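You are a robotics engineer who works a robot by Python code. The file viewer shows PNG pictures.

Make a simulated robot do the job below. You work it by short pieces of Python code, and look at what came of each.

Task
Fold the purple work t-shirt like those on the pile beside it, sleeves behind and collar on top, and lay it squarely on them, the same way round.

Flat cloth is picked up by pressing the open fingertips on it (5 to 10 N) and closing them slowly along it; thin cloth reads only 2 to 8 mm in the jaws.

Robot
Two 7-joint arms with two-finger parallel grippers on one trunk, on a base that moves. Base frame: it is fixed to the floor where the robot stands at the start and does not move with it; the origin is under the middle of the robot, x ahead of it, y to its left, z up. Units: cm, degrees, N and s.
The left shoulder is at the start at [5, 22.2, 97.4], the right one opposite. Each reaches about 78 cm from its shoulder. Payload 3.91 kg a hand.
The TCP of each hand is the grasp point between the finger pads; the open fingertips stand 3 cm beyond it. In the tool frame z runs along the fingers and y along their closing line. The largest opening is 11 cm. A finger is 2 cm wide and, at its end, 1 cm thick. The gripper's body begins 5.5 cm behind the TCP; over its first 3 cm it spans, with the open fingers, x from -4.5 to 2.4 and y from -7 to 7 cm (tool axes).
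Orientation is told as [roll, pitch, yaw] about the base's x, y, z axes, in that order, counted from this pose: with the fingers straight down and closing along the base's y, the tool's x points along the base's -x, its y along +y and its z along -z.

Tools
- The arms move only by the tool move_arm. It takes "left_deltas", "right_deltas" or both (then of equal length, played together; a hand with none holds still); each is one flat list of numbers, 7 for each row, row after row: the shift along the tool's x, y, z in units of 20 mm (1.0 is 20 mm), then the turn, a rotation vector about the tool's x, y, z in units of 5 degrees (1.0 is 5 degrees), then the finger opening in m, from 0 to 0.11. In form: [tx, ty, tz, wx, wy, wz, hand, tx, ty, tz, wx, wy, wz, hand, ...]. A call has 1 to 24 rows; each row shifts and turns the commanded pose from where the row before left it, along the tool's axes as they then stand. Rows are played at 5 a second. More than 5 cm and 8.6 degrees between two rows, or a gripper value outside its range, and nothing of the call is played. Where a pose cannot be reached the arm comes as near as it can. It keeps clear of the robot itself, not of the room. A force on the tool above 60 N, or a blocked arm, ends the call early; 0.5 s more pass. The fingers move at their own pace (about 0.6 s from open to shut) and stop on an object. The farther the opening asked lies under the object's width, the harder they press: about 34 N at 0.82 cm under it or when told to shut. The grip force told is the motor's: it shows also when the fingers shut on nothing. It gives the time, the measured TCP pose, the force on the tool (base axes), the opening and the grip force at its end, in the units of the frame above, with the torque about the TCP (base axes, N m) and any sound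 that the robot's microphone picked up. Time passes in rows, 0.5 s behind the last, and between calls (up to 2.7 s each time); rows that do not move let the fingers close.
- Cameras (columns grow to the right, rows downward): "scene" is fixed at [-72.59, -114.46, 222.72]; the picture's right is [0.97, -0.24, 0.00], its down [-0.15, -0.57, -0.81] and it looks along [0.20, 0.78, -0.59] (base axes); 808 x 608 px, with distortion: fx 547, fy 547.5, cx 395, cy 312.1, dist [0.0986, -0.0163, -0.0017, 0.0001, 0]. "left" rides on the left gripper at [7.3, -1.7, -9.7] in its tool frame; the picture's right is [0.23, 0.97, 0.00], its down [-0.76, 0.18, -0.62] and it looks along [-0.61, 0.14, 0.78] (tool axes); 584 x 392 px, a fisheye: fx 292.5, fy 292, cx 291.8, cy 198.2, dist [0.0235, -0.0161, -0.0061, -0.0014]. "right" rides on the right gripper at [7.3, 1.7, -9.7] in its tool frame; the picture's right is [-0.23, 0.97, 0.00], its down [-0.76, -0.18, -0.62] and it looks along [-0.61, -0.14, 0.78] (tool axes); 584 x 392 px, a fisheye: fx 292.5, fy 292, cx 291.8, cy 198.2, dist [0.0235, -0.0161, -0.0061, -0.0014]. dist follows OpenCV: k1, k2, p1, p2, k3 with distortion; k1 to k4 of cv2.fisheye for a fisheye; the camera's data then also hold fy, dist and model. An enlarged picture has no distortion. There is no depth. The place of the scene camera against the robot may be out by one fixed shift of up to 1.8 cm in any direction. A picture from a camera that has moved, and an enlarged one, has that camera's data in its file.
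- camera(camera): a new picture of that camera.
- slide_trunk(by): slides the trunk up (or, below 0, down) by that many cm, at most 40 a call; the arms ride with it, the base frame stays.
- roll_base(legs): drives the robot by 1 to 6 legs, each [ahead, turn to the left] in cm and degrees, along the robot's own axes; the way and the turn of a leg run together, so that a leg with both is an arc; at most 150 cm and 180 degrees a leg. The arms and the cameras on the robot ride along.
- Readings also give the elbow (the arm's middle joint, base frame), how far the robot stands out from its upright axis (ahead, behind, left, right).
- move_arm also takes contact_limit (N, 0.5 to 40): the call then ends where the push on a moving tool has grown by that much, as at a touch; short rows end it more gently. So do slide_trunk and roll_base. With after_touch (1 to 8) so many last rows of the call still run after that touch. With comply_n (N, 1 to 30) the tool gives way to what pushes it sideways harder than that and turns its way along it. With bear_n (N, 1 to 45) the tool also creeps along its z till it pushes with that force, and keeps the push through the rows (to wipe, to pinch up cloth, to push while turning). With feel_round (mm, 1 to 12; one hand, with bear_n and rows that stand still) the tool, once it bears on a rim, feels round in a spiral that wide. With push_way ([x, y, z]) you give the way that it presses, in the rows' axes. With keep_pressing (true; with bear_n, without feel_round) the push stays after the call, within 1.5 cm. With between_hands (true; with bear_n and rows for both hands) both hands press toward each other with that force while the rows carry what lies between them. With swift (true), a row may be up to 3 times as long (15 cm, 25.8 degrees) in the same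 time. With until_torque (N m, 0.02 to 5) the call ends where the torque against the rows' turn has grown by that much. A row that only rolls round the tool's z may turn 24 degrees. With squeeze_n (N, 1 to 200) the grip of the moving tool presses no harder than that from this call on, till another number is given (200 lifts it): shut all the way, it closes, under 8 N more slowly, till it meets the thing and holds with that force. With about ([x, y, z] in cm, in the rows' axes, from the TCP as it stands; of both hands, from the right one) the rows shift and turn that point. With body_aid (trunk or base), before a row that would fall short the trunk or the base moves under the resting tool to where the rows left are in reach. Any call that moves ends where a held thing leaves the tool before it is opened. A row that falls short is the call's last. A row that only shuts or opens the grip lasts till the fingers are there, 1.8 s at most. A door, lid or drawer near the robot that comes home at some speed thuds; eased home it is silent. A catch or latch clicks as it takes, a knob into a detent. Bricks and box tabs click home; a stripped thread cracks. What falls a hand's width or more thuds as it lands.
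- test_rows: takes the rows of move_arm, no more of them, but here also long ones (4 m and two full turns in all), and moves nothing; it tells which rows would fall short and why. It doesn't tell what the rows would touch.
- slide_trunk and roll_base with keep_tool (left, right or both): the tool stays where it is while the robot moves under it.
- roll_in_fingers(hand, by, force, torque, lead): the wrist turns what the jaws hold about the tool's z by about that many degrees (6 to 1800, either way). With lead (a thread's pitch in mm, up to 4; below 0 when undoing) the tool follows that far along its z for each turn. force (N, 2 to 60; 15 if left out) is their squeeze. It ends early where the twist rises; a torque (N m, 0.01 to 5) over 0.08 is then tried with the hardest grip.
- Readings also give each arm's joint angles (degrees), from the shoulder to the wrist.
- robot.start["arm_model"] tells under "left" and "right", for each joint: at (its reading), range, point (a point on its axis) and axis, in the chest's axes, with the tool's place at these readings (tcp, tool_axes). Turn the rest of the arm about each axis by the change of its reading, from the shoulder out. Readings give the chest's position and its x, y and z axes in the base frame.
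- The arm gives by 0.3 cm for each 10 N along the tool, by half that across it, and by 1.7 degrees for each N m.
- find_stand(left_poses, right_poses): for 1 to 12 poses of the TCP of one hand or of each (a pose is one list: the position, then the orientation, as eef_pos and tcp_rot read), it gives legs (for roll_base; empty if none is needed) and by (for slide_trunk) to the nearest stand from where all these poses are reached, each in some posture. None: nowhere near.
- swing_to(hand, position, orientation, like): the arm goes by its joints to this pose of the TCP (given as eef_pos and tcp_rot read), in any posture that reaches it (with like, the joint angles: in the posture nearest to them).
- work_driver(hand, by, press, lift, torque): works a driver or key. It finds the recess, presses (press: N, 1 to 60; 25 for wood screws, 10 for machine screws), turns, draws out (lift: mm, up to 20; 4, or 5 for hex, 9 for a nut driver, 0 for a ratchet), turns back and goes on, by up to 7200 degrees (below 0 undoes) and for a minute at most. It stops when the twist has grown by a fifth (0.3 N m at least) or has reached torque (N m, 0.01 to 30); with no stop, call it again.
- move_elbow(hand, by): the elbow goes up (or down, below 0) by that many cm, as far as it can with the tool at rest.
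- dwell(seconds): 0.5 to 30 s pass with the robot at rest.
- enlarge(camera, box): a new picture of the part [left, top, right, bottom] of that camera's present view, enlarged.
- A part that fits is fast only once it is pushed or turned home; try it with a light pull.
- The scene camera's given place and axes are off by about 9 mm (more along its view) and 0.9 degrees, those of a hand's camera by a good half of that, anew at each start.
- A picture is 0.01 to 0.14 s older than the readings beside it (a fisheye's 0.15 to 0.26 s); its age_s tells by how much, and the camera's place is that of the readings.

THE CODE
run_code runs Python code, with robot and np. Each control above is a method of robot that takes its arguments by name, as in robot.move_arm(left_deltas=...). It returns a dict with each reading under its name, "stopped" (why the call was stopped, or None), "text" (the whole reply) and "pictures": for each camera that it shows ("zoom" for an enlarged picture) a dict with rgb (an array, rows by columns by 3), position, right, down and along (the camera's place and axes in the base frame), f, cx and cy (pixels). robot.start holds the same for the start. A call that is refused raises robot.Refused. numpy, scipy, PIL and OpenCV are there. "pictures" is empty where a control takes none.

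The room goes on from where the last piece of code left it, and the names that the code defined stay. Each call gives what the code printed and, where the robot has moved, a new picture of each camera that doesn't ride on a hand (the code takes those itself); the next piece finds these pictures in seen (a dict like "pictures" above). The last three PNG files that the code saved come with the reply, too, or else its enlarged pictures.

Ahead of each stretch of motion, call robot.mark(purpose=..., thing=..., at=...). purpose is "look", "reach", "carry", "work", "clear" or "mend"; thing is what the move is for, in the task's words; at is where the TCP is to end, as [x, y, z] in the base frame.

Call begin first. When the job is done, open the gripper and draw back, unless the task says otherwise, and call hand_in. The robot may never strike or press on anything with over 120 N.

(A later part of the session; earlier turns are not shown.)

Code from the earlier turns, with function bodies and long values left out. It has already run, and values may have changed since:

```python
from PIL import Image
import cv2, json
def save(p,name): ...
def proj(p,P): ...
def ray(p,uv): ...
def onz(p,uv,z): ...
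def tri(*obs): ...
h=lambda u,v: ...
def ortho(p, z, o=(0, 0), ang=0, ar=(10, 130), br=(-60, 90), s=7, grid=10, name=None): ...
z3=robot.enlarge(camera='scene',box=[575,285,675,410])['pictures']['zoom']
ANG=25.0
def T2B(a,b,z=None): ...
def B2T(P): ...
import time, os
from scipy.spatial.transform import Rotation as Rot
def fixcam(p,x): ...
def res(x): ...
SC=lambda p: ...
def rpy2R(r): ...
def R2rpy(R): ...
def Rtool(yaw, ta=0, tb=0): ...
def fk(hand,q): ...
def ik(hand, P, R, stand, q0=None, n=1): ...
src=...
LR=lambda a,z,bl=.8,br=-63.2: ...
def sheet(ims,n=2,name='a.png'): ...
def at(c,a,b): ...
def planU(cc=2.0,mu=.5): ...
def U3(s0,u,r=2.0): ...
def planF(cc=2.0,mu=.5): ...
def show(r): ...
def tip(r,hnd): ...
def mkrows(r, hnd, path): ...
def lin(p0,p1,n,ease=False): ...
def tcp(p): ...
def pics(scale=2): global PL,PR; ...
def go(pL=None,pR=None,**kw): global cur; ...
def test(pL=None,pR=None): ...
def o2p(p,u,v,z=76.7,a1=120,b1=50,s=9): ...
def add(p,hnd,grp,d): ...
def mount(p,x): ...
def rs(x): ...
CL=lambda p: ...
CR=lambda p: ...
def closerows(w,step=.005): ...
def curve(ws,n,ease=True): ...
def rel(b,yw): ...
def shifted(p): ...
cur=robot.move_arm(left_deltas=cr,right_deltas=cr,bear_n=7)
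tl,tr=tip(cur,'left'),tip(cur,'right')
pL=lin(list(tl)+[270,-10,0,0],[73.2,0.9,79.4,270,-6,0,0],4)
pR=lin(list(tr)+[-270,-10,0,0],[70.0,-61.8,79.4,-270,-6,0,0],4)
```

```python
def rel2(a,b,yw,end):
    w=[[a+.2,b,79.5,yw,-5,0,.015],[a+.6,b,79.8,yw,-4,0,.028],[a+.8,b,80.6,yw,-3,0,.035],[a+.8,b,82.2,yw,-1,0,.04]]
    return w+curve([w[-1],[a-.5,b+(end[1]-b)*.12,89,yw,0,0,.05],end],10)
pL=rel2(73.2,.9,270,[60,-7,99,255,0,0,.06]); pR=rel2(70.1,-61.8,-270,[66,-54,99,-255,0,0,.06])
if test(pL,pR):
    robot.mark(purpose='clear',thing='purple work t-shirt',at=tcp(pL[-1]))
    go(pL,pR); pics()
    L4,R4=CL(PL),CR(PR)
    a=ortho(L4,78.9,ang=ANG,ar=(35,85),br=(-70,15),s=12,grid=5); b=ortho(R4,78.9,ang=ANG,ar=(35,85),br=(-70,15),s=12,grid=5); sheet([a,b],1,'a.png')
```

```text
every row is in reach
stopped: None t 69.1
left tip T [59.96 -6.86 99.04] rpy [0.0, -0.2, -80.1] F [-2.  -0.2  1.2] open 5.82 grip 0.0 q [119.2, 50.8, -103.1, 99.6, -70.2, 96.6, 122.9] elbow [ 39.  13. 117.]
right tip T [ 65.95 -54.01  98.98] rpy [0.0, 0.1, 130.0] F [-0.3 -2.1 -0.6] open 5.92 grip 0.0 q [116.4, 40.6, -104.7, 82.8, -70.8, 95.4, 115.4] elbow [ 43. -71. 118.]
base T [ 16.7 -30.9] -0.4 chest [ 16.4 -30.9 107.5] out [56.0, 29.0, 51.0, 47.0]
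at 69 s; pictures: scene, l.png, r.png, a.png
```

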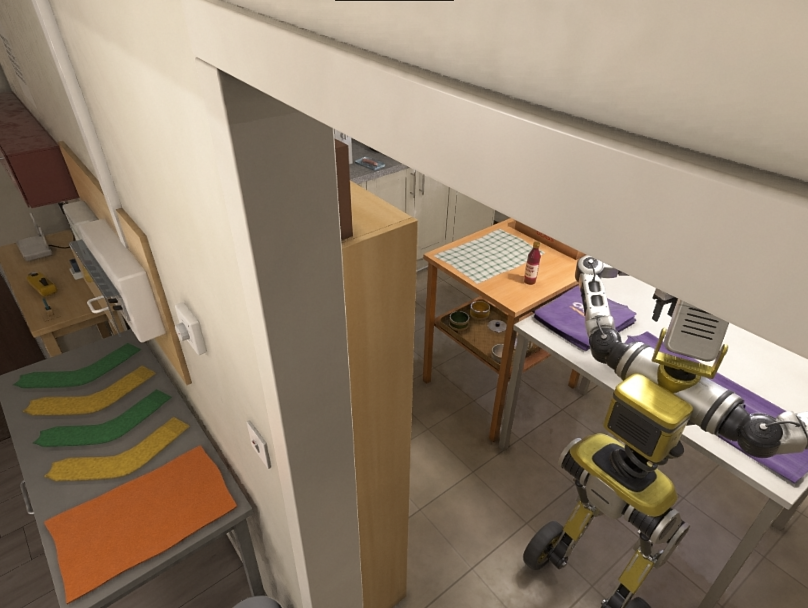

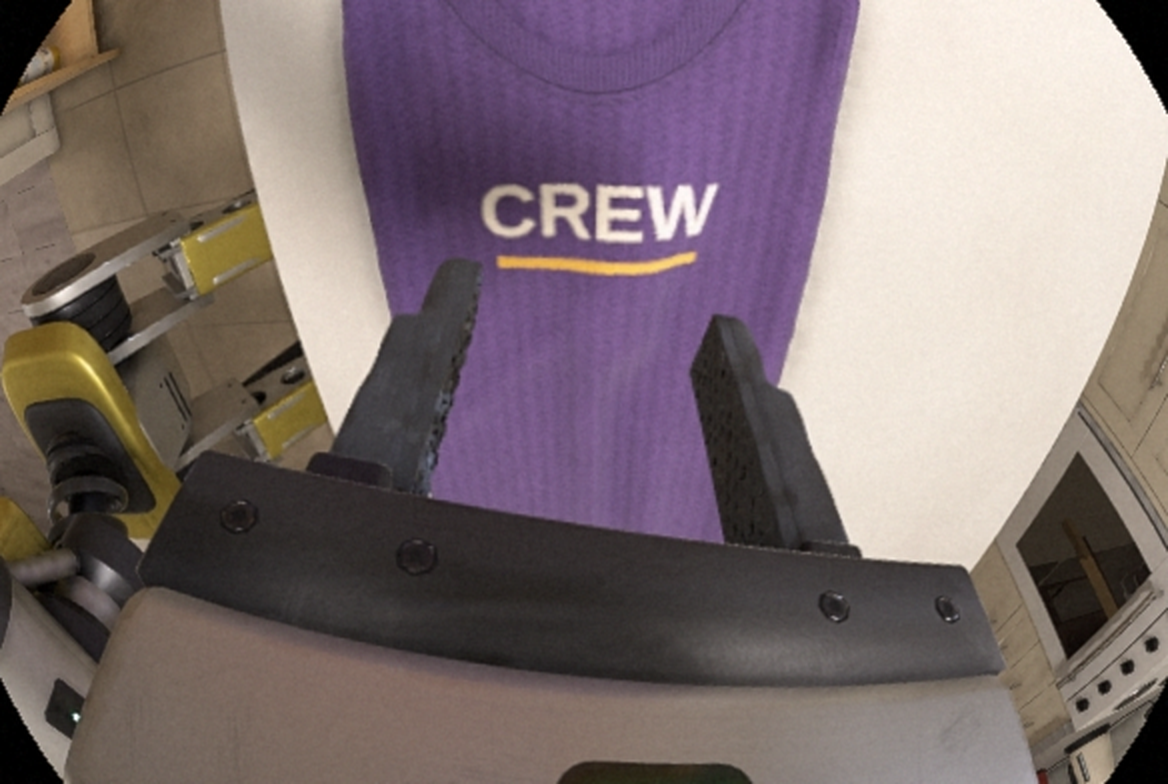

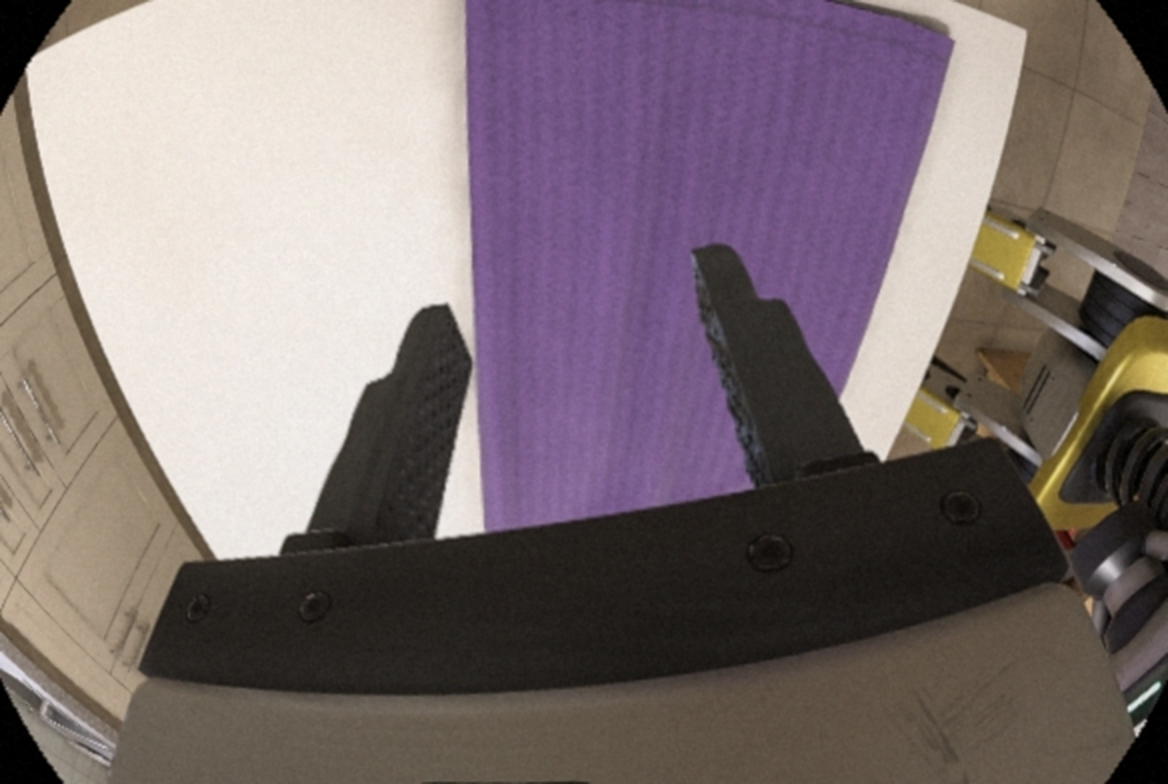

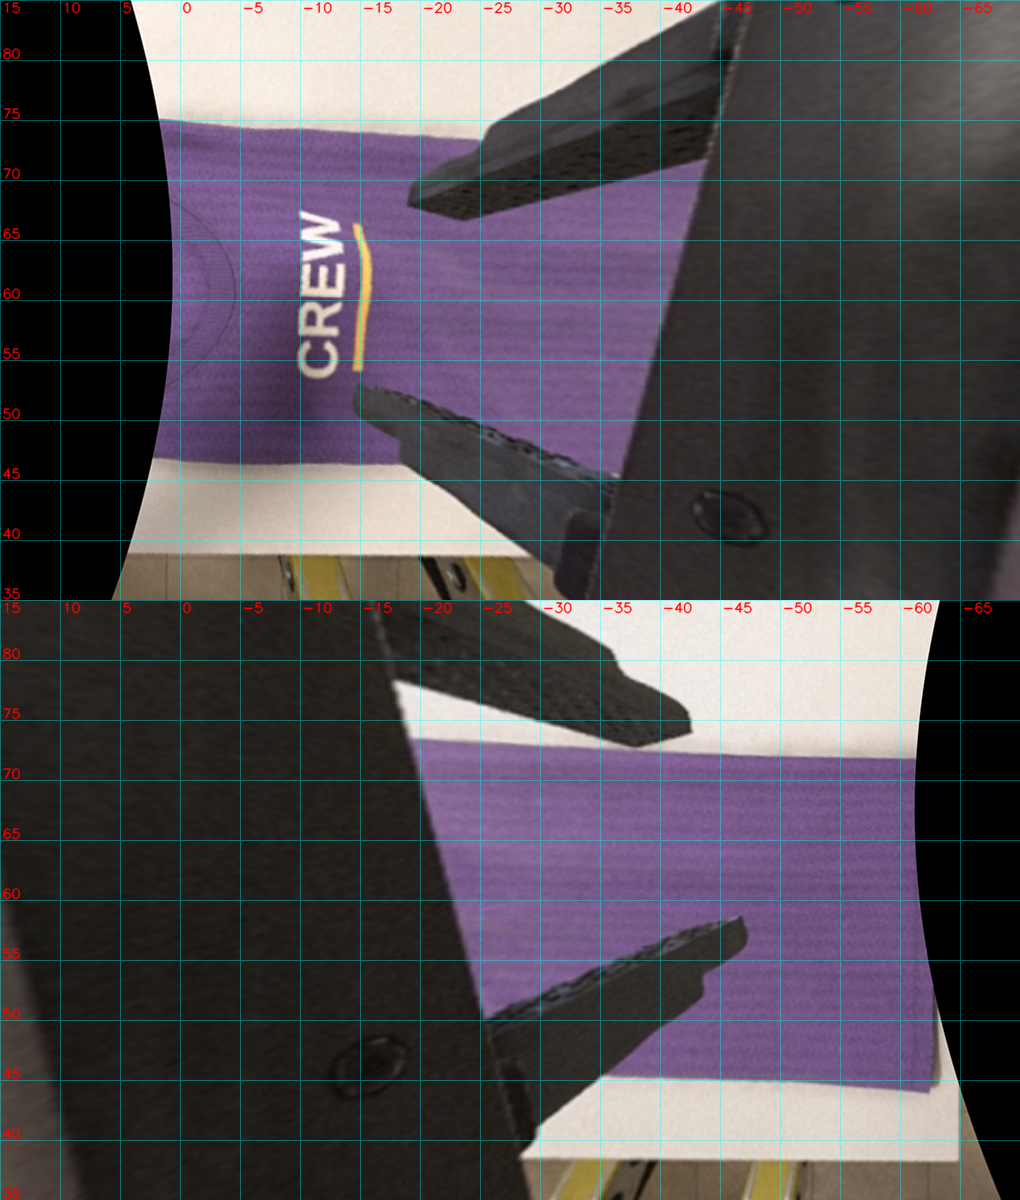

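```python
za=CL(robot.enlarge(camera='left',box=[150,0,450,120])['pictures']['zoom']); zb=CR(robot.enlarge(camera='right',box=[210,0,510,120])['pictures']['zoom'])
sheet([ortho(za,78.5,ang=ANG,ar=(38,82),br=(-20,12),s=14,grid=5),ortho(zb,78.6,ang=ANG,ar=(38,82),br=(-70,-38),s=14,grid=5)],2,'a.png')
src2=src.replace("half=[(0,4.5),(8,6.0),(21.4,.8),(38.9,-10.8),(30.6,-24.3),(25.9,-22.3),(25.9,-65.1)]","half=[(0,4.5),(8,6.0),(21,.5),(37.8,-10.8),(29.6,-24.3),(24.8,-22.3),(24.8,-63.6)]").replace("us=CA+h*np.arange(-15,16); vs=-65.1+h*np.arange(0,29)","us=CA+h*np.arange(-20,21); vs=-63.6+h*np.arange(0,39)").replace("2.6,output_type","2.1,output_type").replace("axis=1)>3.3","axis=1)>2.5").replace("dt=1/600","dt=1/800").replace("s.th=.45","s.th=.4").replace("u>25.9","u>24.8").replace("(x[:,0]>47.3)&(x[:,0]<82)&(x[:,1]>10.5)","(x[:,0]>47.3)&(x[:,0]<82)&(x[:,1]>10.5)")
exec(src2,globals())
def strip(cc=1.8,mu=.6):
    c=Cloth(c=cc,h=1.905,mu=mu,mut=.4); u=c.X0[:,0]-CA; x=c.x
    fn,ff=14.3,13.8
    x[:,2]=1.3
    k=u<-fn; x[k,0]=CA-2*fn-u[k]; x[k,2]=.25
    k=u>ff; x[k,0]=CA+2*ff-u[k]; x[k,2]=.75
    x[:,0]-=CA-59.3; c.move(None,.5); return c
def pinch2(c,pts,w=5.5):
    c.pins=[]; c.hp=np.array(pts,float); c.hy=0; fin=[]
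    for p in c.hp:
        d=c.x-p; k=np.where((abs(d[:,0])<1.3)&(abs(d[:,1])<w/2+.6))[0]; o=d[k]; c.pins.append((k,o.copy()))
        f=o.copy(); f[:,1]=np.clip(o[:,1],-1,1)*(.1+o[:,2]*.8); f[:,2]=np.maximum(w/2-abs(o[:,1]),0)+o[:,2]*(1-.5*np.clip(abs(o[:,1]),0,1)); fin.append((o,f))
    for t in np.linspace(0,1,11)[1:]:
        c.pins=[(k,o+(f-o)*t) for (k,_),(o,f) in zip(c.pins,fin)]; c.move(c.hp,.04)
def U3b(s0,u,db=0,a_td=84):
    c=copy.deepcopy(s0); ims=[]; m=np.array([59.1,-30,0]); w=u+.3
    pinch2(c,[m-(u,0,0),m+(u,0,0)])
    def mv(a,b,z,y,d): 
        e=np.array([np.cos(np.radians(y)),np.sin(np.radians(y)),0]); c.move([np.array([a,b,z])-w*e,np.array([a,b,z])+w*e],d,y)
    mv(m[0],m[1]+db,40,0,2); mv(65,0,40,-45,1); mv(a_td+2,25,40,-90,1); mv(a_td+2,25,40,-90,.5); ims+=[c.draw(0,0,cen=(70,25,20),sc=6)]
    mv(a_td,25,37,-90,.3); mv(49.5,25,5,-90,2.2); c.release(); ims+=[c.draw(cen=(65,25,0),sc=6),c.draw(0,-90,cen=(65,25,0),sc=6)]
    print(u,c.x[:,:2].min(0).round(1),c.x[:,:2].max(0).round(1),c.x[:,2].max().round(1))
    return ims
t0=time.time(); sS=strip(); I1=U3b(sS,9.5); I2=U3b(sS,7.6); sheet(I1+I2,3,'b.png'); print(time.time()-t0)
```

```text
9.5 [46.2  9.2] [83.6 42.6] 7.2
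7.6 [46.2  9. ] [83.1 41.1] 6.8
84.54494404792786
at 69 s; pictures: a.png, b.png
```

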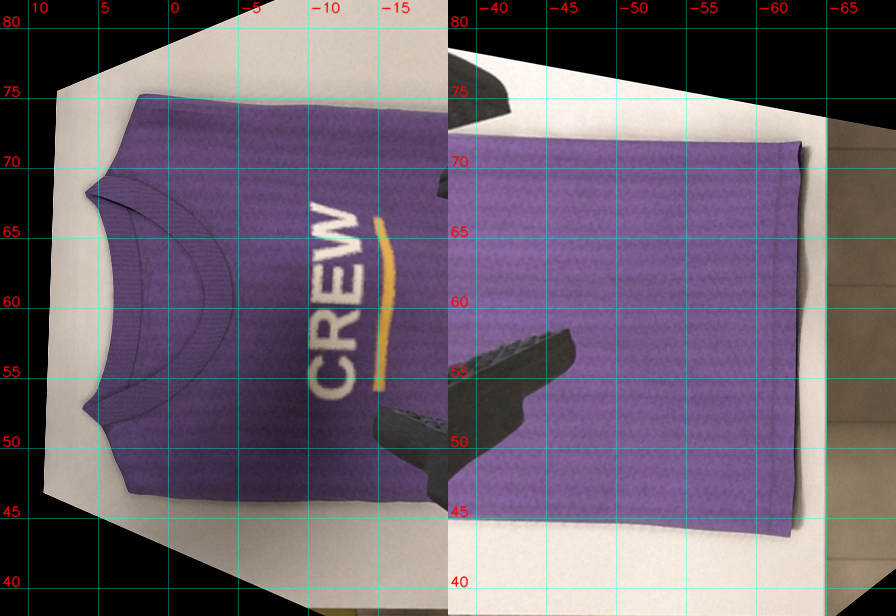

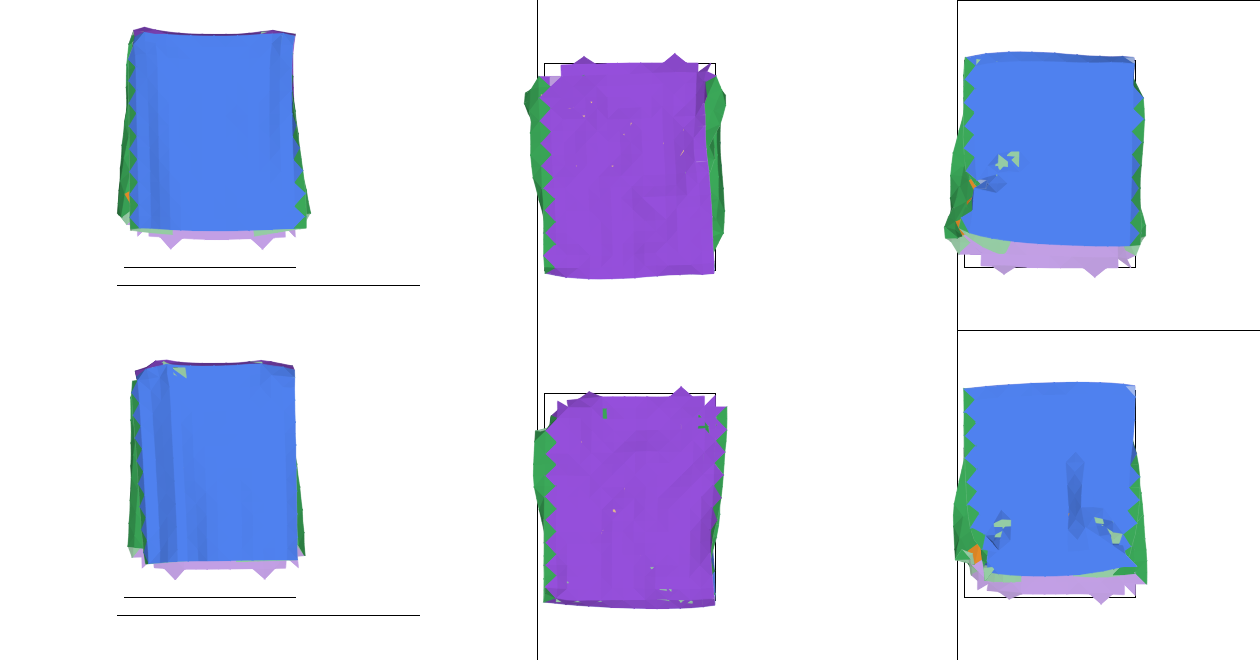

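```python
tl,tr=tip(cur,'left'),tip(cur,'right')
for tL,tR in [(0,0),(6,-3),(10,-5),(14,-6)]:
    gL=[51.3,-30.0,80.3,178,tL,0,.06]; gR=[67.3,-30.6,80.3,-182,tR,0,.06]
    pL=curve([list(tl)+[255,0,0,.06],[52,-25,88,195,tL,0,.06],gL],16)
    pR=curve([list(tr)+[-255,0,0,.06],[67.5,-35,88,-198,tR,0,.06],gR],16)
    print(tL,tR); test(pL,pR)
save(robot.enlarge(camera='scene',box=[625,270,705,330])['pictures']['zoom'],'a.png')
```

```text
0 0
every row is in reach
6 -3
every row is in reach
10 -5
every row is in reach
14 -6
every row is in reach
at 69 s; pictures: scene, a.png
```

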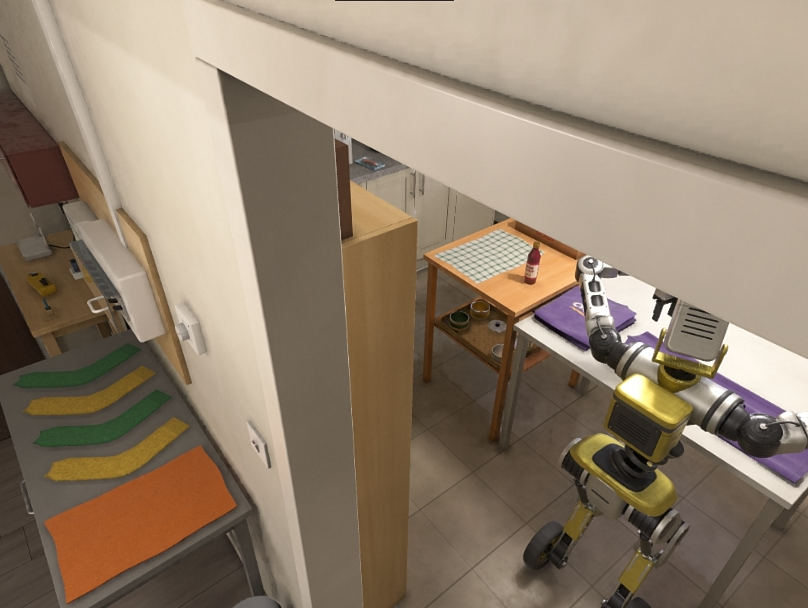

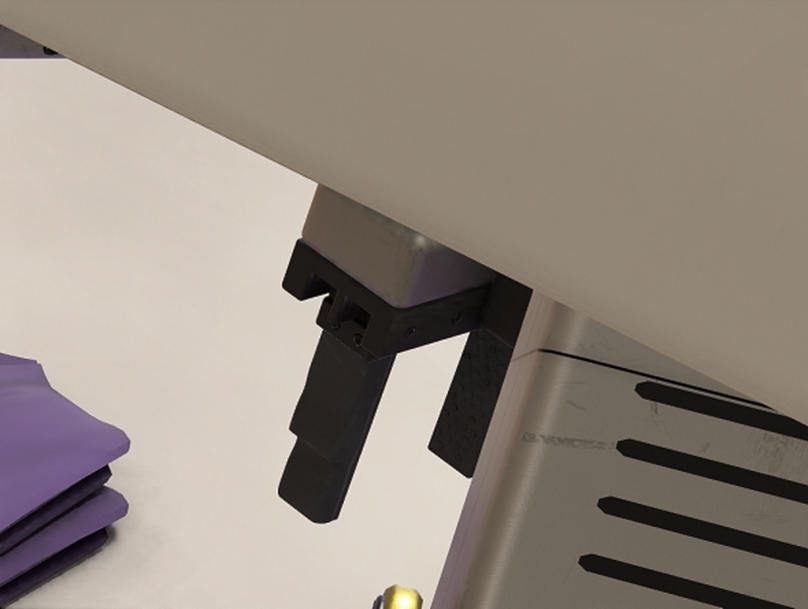

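```python
Z3=SC(z3); Rr=rpy2R([0.1,0,0]); Pr=np.array([31.24,-13.78,110.08])
im=z3['rgb'].copy()
for x in (-5,0,7.3,11):
    for z in (-9.7,-14):
        u,v=proj(Z3,Pr+Rr@[x,1.7 if x>1 else 0,z]); cv2.circle(im,(int(u),int(v)),3,(255,0,0),-1); cv2.putText(im,'%g,%g'%(x,z),(int(u)+3,int(v)),0,.4,(255,255,0),1)
Image.fromarray(im[120:420,420:720]).resize((900,900)).save('a.png')
def pair(m,rot,pitch,op,w=8.15,tL=10,tR=-5):
    # m: midpoint of fingertips; rot: turn of the pair (-2 at the grip, -90 at the pile); pitch: fingers lean toward the collar side
    out=[]
    Rz=Rot.from_euler('z',rot,degrees=True)
    for sgn,t,y0 in ((-1,tL,180),(1,tR,-180)):
        Rw=Rz*Rot.from_rotvec(np.radians([pitch,0,0]))*Rot.from_rotvec(np.radians([0,-t,0]))*Rot.from_euler('z',y0,degrees=True)
        zdir=Rw.apply([0,0,-1.]); ang=np.degrees(np.arccos(np.clip(-zdir[2],-1,1))); hn=np.hypot(*zdir[:2])+1e-12
        ta,tb=ang*zdir[0]/hn,ang*zdir[1]/hn
        yw=(Rot.from_rotvec(np.radians([tb,-ta,0])).inv()*Rw).as_rotvec(degrees=True)[2]
        out.append(list(np.array(m,float)+Rz.apply([sgn*w,0,0]))+[yw,ta,tb,op])
    return out
def pairs(ws,n,ease=True,**k):
    P=[pair(c[:3],c[3],c[4],c[6],**k) for c in curve([list(w[:5])+[0,w[5]] for w in ws],n,ease)]
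    return [p[0] for p in P],[p[1] for p in P]
gL=[51.3,-30.0,80.3,178,10,0,.06]; gR=[67.3,-30.6,80.3,-182,-5,0,.06]
pL=curve([list(tl)+[255,0,0,.06],[52,-25,88,195,10,0,.06],gL],4); pR=curve([list(tr)+[-255,0,0,.06],[67.5,-35,88,-198,-5,0,.06],gR],4)
for ws in ([[59.3,-30.3,80,-2,0,0],[58,-30,100,-2,0,0],[56,-30,113,-10,0,0],[56,-31,117.5,-50,10,0],[60,-31,117.5,-90,30,0]],
           [[59.3,-30.3,80,-2,0,0],[58,-30,100,-2,0,0],[56,-30,113,-10,0,0],[56,-31,117.5,-50,0,0],[58,-31,117.5,-90,0,0]]):
    a,b=pairs(ws,18,False); test(pL+a,pR+b)
```

```text
every row is in reach
every row is in reach
at 69 s; pictures: scene, a.png
```

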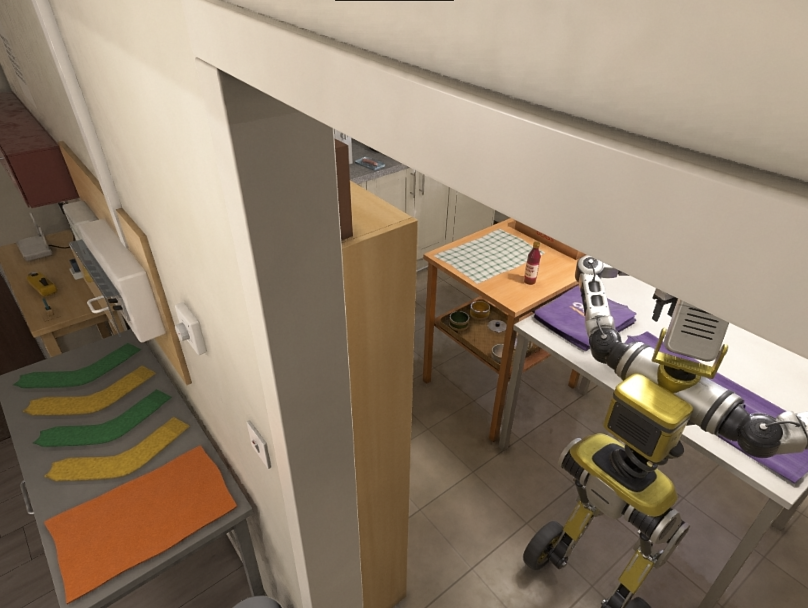

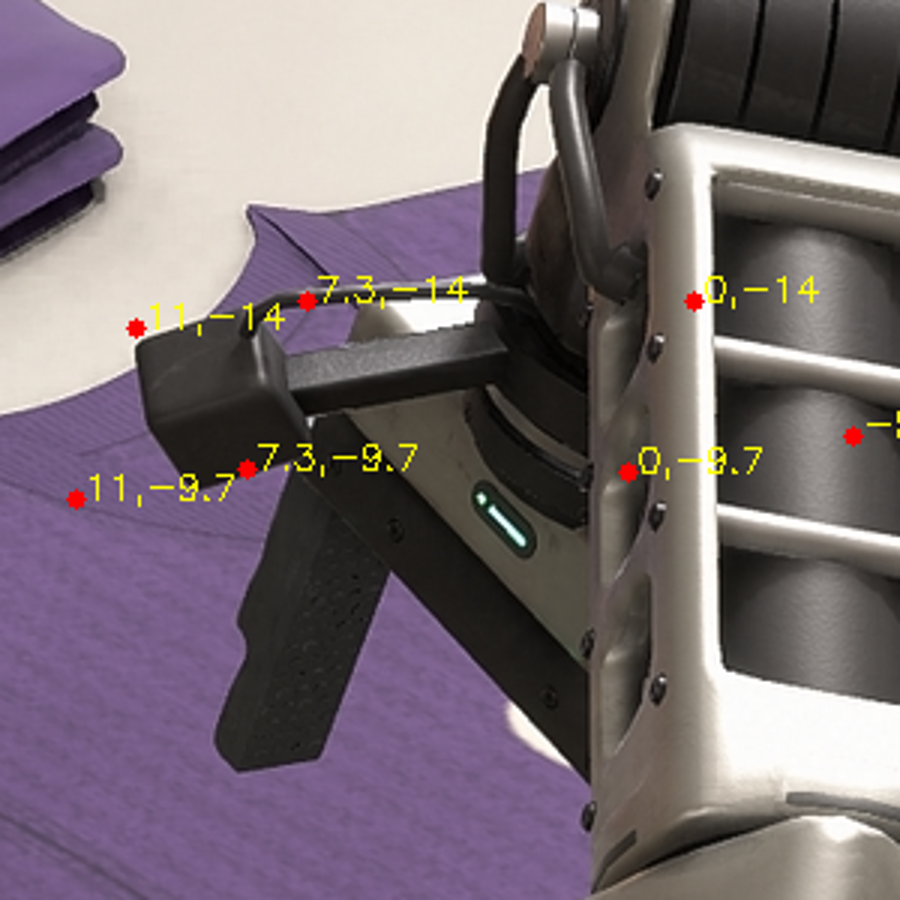

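```python
tl,tr=tip(cur,'left'),tip(cur,'right')
gL=[51.3,-30.0,79.8,178,10,0,.06]; gR=[67.3,-30.6,79.8,-182,-5,0,.06]
pL=curve([list(tl)+[255,0,0,.06],[52,-25,88,195,10,0,.06],gL],17)
pR=curve([list(tr)+[-255,0,0,.06],[67.5,-35,88,-198,-5,0,.06],gR],17)
if test(pL,pR):
    robot.mark(purpose='reach',thing='purple work t-shirt',at=tcp([51.3,-30,78.5,178,10,0]))
    r=go(pL,pR)
    if r['stopped'] is None:
        still=[0,0,0,0,0,0,.06]*6
        cur=robot.move_arm(left_deltas=still,right_deltas=still,bear_n=8); show(cur)
    pics()
```

```text
every row is in reach
stopped: None t 73.0
left tip T [ 51.26 -30.    79.78] rpy [-0.4, 9.9, -157.1] F [-2.  -0.4  1.3] open 5.82 grip 0.1 q [99.1, 14.5, -110.6, 116.6, -100.3, 71.9, 102.0] elbow [ 51.  -3. 111.]
right tip T [ 67.35 -30.56  79.88] rpy [0.3, -4.9, -157.1] F [-0.7 -0.7  0.7] open 5.92 grip 0.1 q [90.0, 2.3, -103.0, 57.7, -79.1, 82.0, 56.0] elbow [ 51. -52. 107.]
base T [ 16.7 -30.9] -0.4 chest [ 16.4 -30.9 107.5] out [62.0, 29.0, 34.0, 29.0]
stopped: None t 74.6
left tip T [ 51.37 -30.01  78.96] rpy [-0.3, 10.0, -157.0] F [-1.7 -2.   1.4] open 5.82 grip 0.0 q [98.0, 14.3, -111.4, 115.9, -101.7, 71.3, 102.2] elbow [ 51.  -3. 111.]
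right tip T [ 67.24 -30.52  78.49] rpy [0.2, -4.7, -157.1] F [-1.  -2.2  8.8] open 5.92 grip 0.1 q [88.6, 2.1, -103.6, 57.4, -79.8, 80.5, 56.0] elbow [ 51. -52. 106.]
base T [ 16.7 -30.9] -0.4 chest [ 16.4 -30.9 107.5] out [62.0, 29.0, 34.0, 29.0]
at 75 s; pictures: scene, l.png, r.png
```

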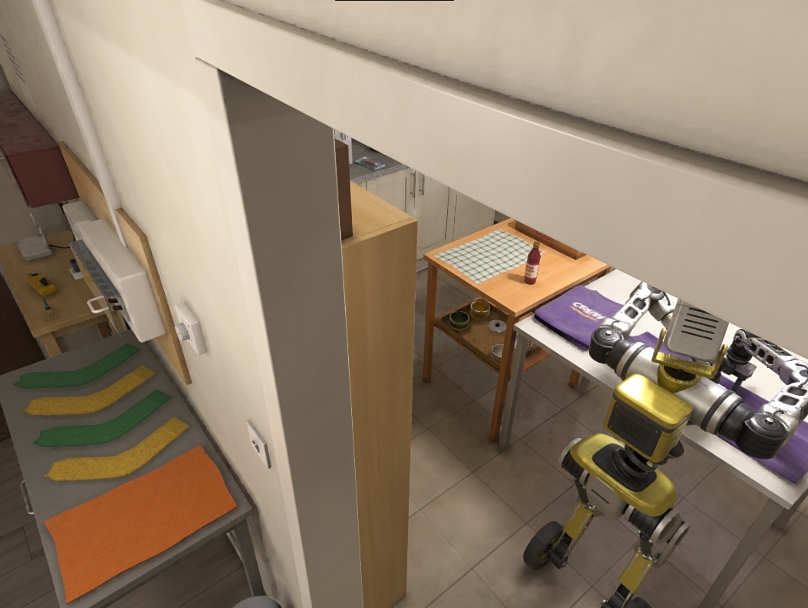

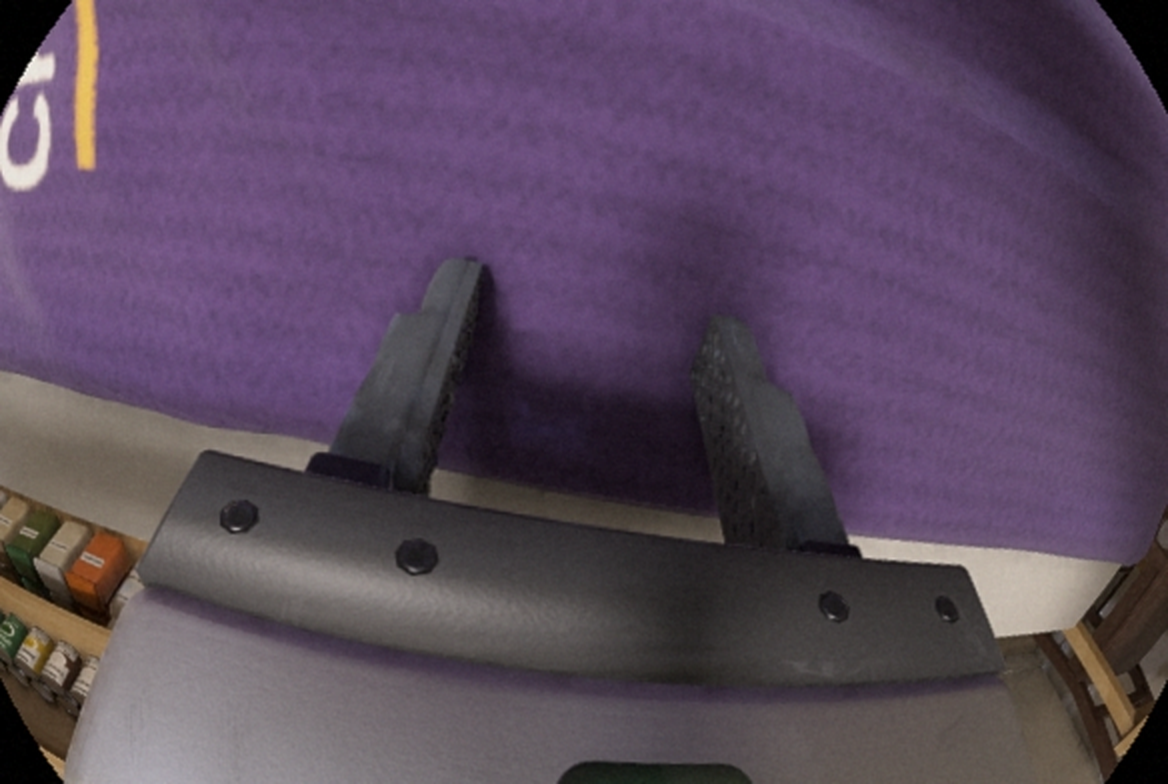

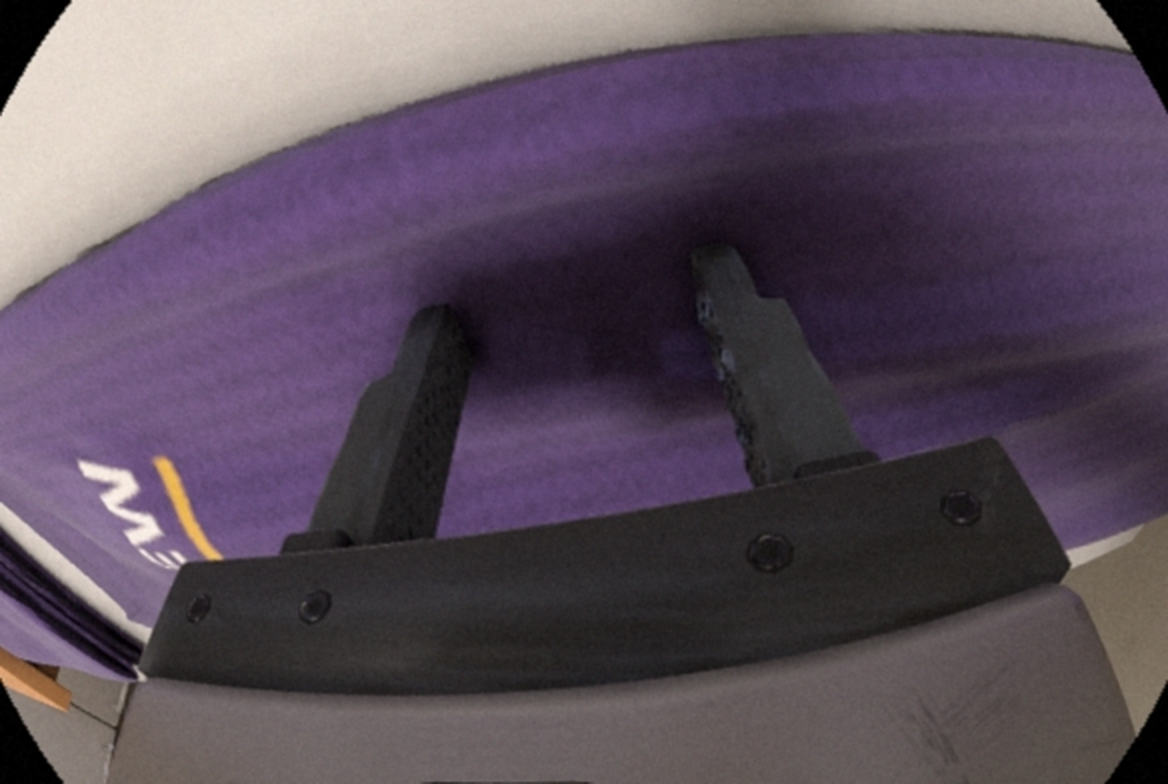

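```python
still=[0,0,0,0,0,0,.06]*5
cur=robot.move_arm(left_deltas=still,right_deltas=still,bear_n=8); show(cur)
if cur['left_ft_force'][2]>5.5 and cur['right_ft_force'][2]>5.5:
    cr=[float(v) for o in (.053,.047,.041,.035,.029,.023,.017,0,0) for v in (0,0,0,0,0,0,o)]
    cur=robot.move_arm(left_deltas=cr,right_deltas=cr,bear_n=8); show(cur)
pics()
```

```text
stopped: None t 75.9
left tip T [ 51.46 -30.    78.58] rpy [-0.2, 10.0, -157.0] F [-2.1 -2.   6.9] open 5.82 grip 0.1 q [97.6, 14.3, -111.8, 115.7, -102.3, 71.0, 102.1] elbow [ 51.  -3. 111.]
right tip T [ 67.23 -30.53  78.49] rpy [0.2, -4.7, -157.2] F [-0.4 -1.5  8.3] open 5.92 grip 0.1 q [88.6, 2.2, -103.6, 57.5, -79.9, 80.5, 56.1] elbow [ 51. -52. 106.]
base T [ 16.7 -30.9] -0.4 chest [ 16.3 -30.9 107.5] out [62.0, 29.0, 34.0, 29.0]
stopped: None t 83.7
left tip T [ 51.54 -30.06  78.56] rpy [-0.3, 10.2, -157.1] F [-1.7  0.4  8.9] open 0.8 grip 29.2 q [97.4, 14.2, -111.6, 115.5, -102.5, 71.1, 102.0] elbow [ 51.  -3. 110.]
right tip T [ 67.16 -30.5   78.51] rpy [-0.1, -4.5, -157.1] F [-0.3 -2.4  7.7] open 0.64 grip 34.3 q [88.6, 2.6, -103.5, 58.2, -80.0, 80.1, 56.4] elbow [ 51. -53. 106.]
base T [ 16.7 -30.9] -0.4 chest [ 16.3 -30.9 107.5] out [62.0, 29.0, 34.0, 29.0]
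at 84 s; pictures: scene, l.png, r.png
```

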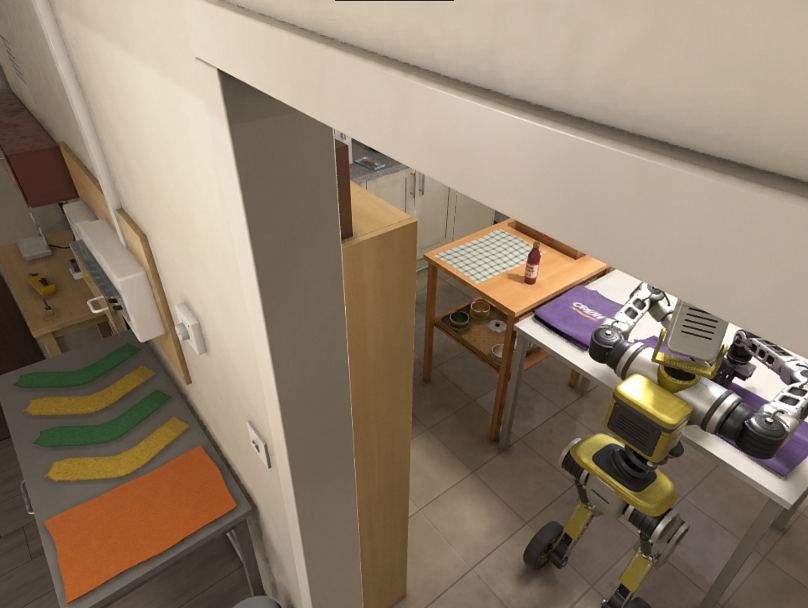

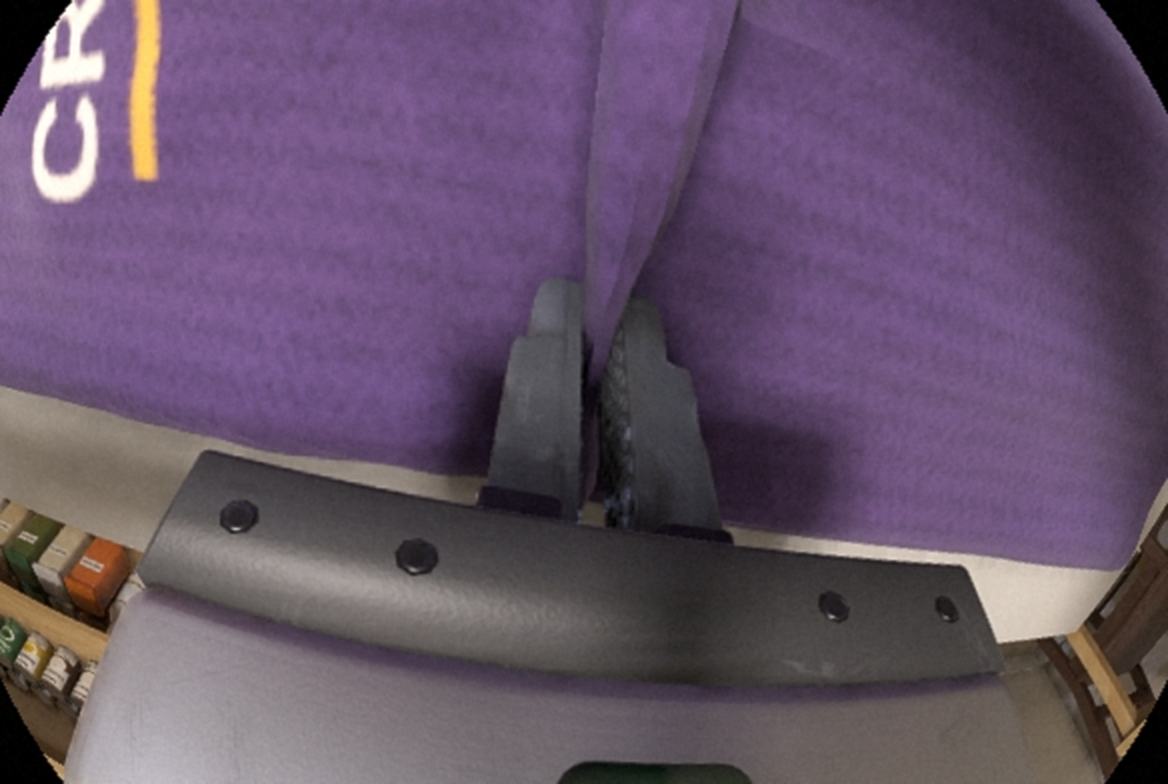

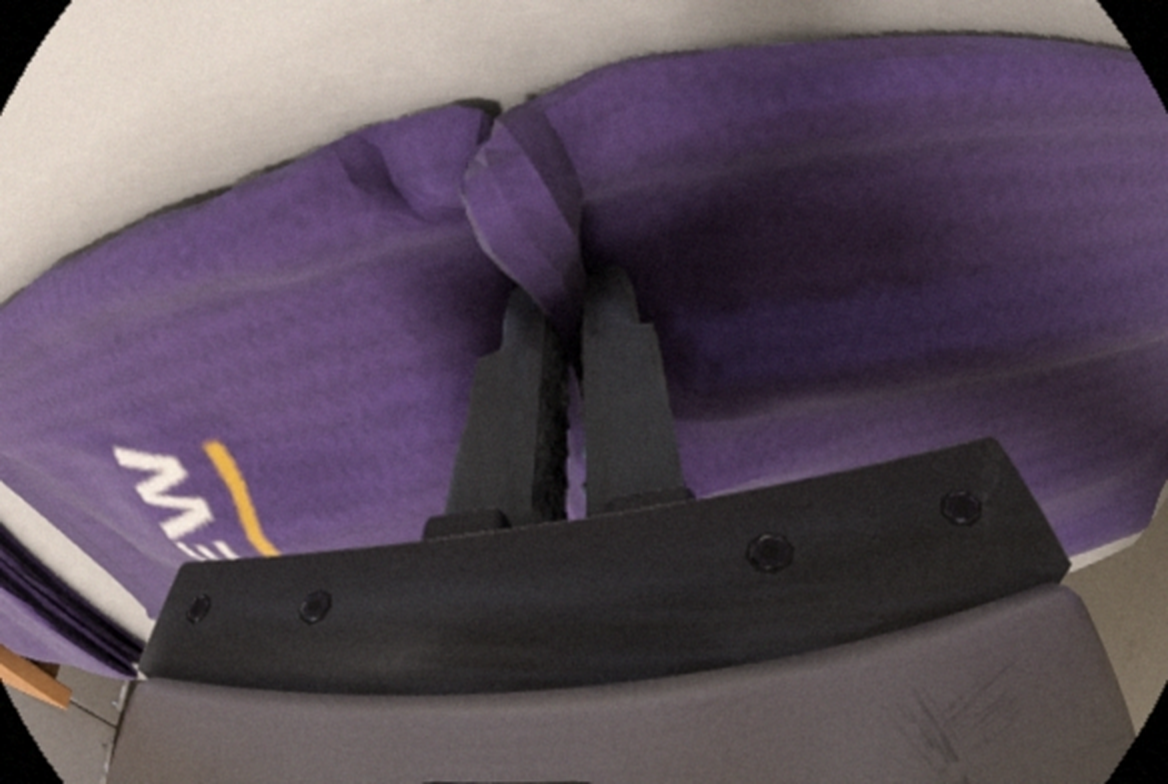

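```python
m0=(tip(cur,'left')+tip(cur,'right'))/2
pL,pR=pairs([list(m0)+[-2,0,0],[58.5,-30,97,-2,0,0],[57,-30,114.5,-3,0,0]],18,w=7.95)
if test(pL,pR):
    robot.mark(purpose='work',thing='purple work t-shirt',at=tcp(pL[-1]))
    go(pL,pR); pics()
    save(robot.enlarge(camera='scene',box=[640,270,808,450])['pictures']['zoom'],'a.png')
```

```text
every row is in reach
stopped: None t 88.0
left tip T [ 49.27 -29.6  114.1 ] rpy [-0.3, 9.9, -158.1] F [-2.4  0.1  0.1] open 0.8 grip 29.4 q [133.5, 16.9, -82.6, 94.9, -55.6, 102.5, 81.2] elbow [ 42.  -2. 128.]
right tip T [ 65.16 -30.46 113.96] rpy [0.2, -5.4, -157.8] F [-1.4 -1.1 -0.4] open 0.64 grip 34.4 q [129.5, -18.2, -145.9, 17.4, -13.6, 115.3, 33.1] elbow [ 44. -43. 124.]
base T [ 16.7 -30.9] -0.4 chest [ 16.4 -30.9 107.4] out [60.0, 29.0, 35.0, 29.0]
at 89 s; pictures: scene, l.png, r.png, a.png
```

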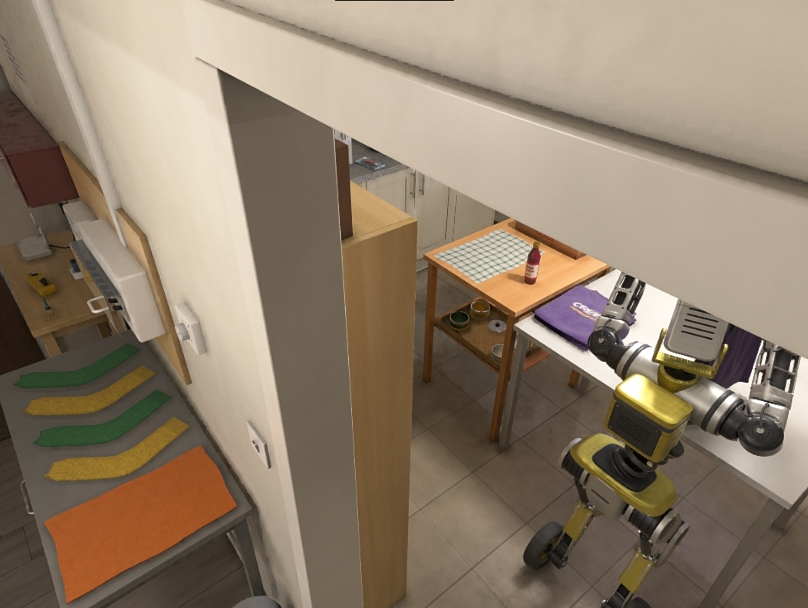

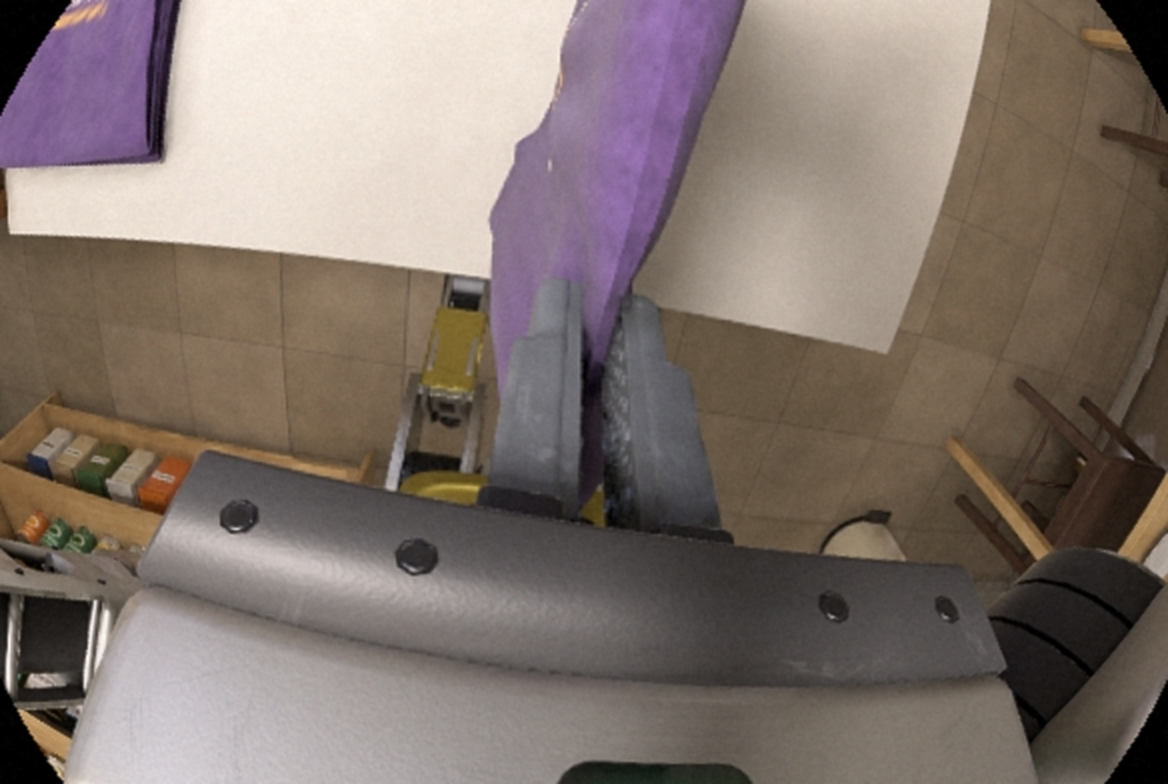

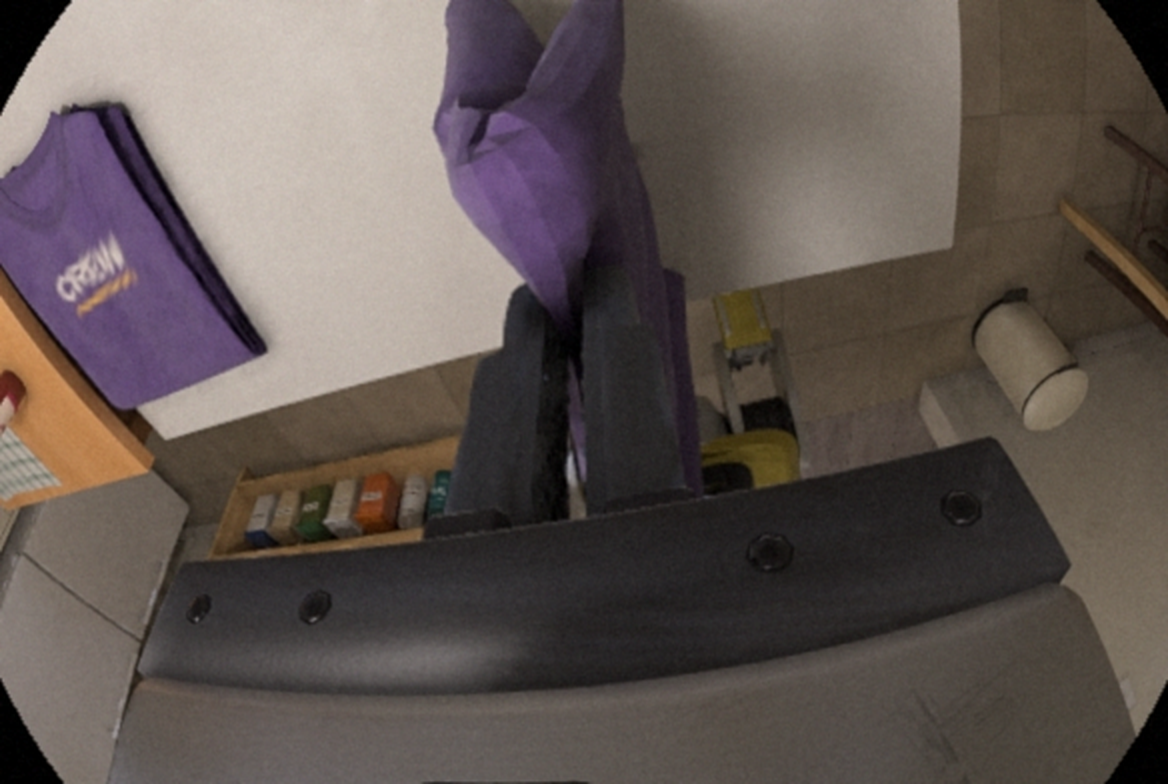

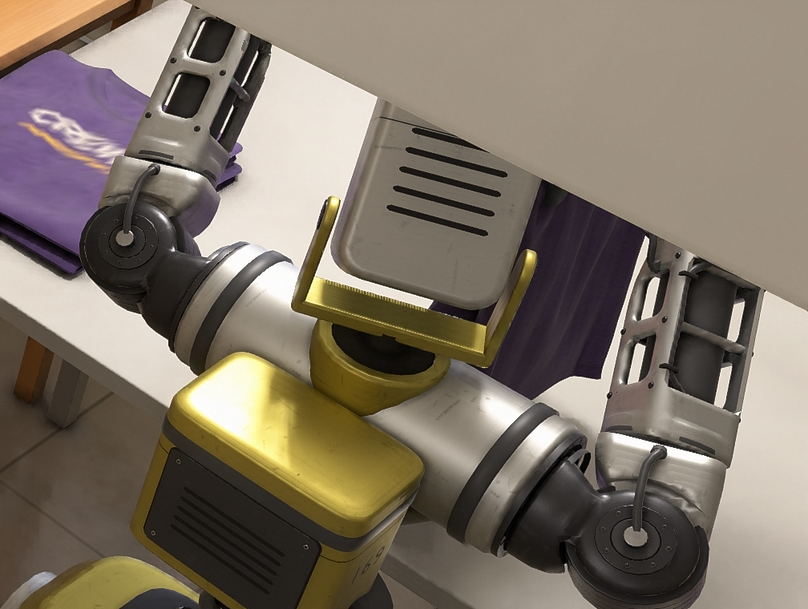

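```python
za=CR(robot.enlarge(camera='right',box=[170,0,400,150])['pictures']['zoom']); save(za,'a.png')
zb=CL(robot.enlarge(camera='left',box=[190,0,420,170])['pictures']['zoom']); save(zb,'b.png')
m0=(tip(cur,'left')+tip(cur,'right'))/2
pL,pR=pairs([list(m0)+[-3,0,0],[56,-30.5,116,-45,8,0],[58,-31,118,-90,25,0]],17,w=7.95)
test(pL,pR)
for q in (za,):
    for z in (80,90,100,110): print(z,[B2T(onz(CR(PR),h(*uv),z))[:2].round(1) for uv in ((448,3),(620,3),(684,272))])
```

```text
every row is in reach
80 [array([ 71.7, -23.7]), array([ 67.7, -35.6]), array([ 42.8, -35.3])]
90 [array([ 72. , -25.7]), array([ 68.9, -35. ]), array([ 49.5, -34.8])]
100 [array([ 72.4, -27.7]), array([ 70.1, -34.4]), array([ 56.1, -34.2])]
110 [array([ 72.7, -29.7]), array([ 71.3, -33.8]), array([ 62.7, -33.7])]
at 89 s; pictures: scene, a.png, b.png
```

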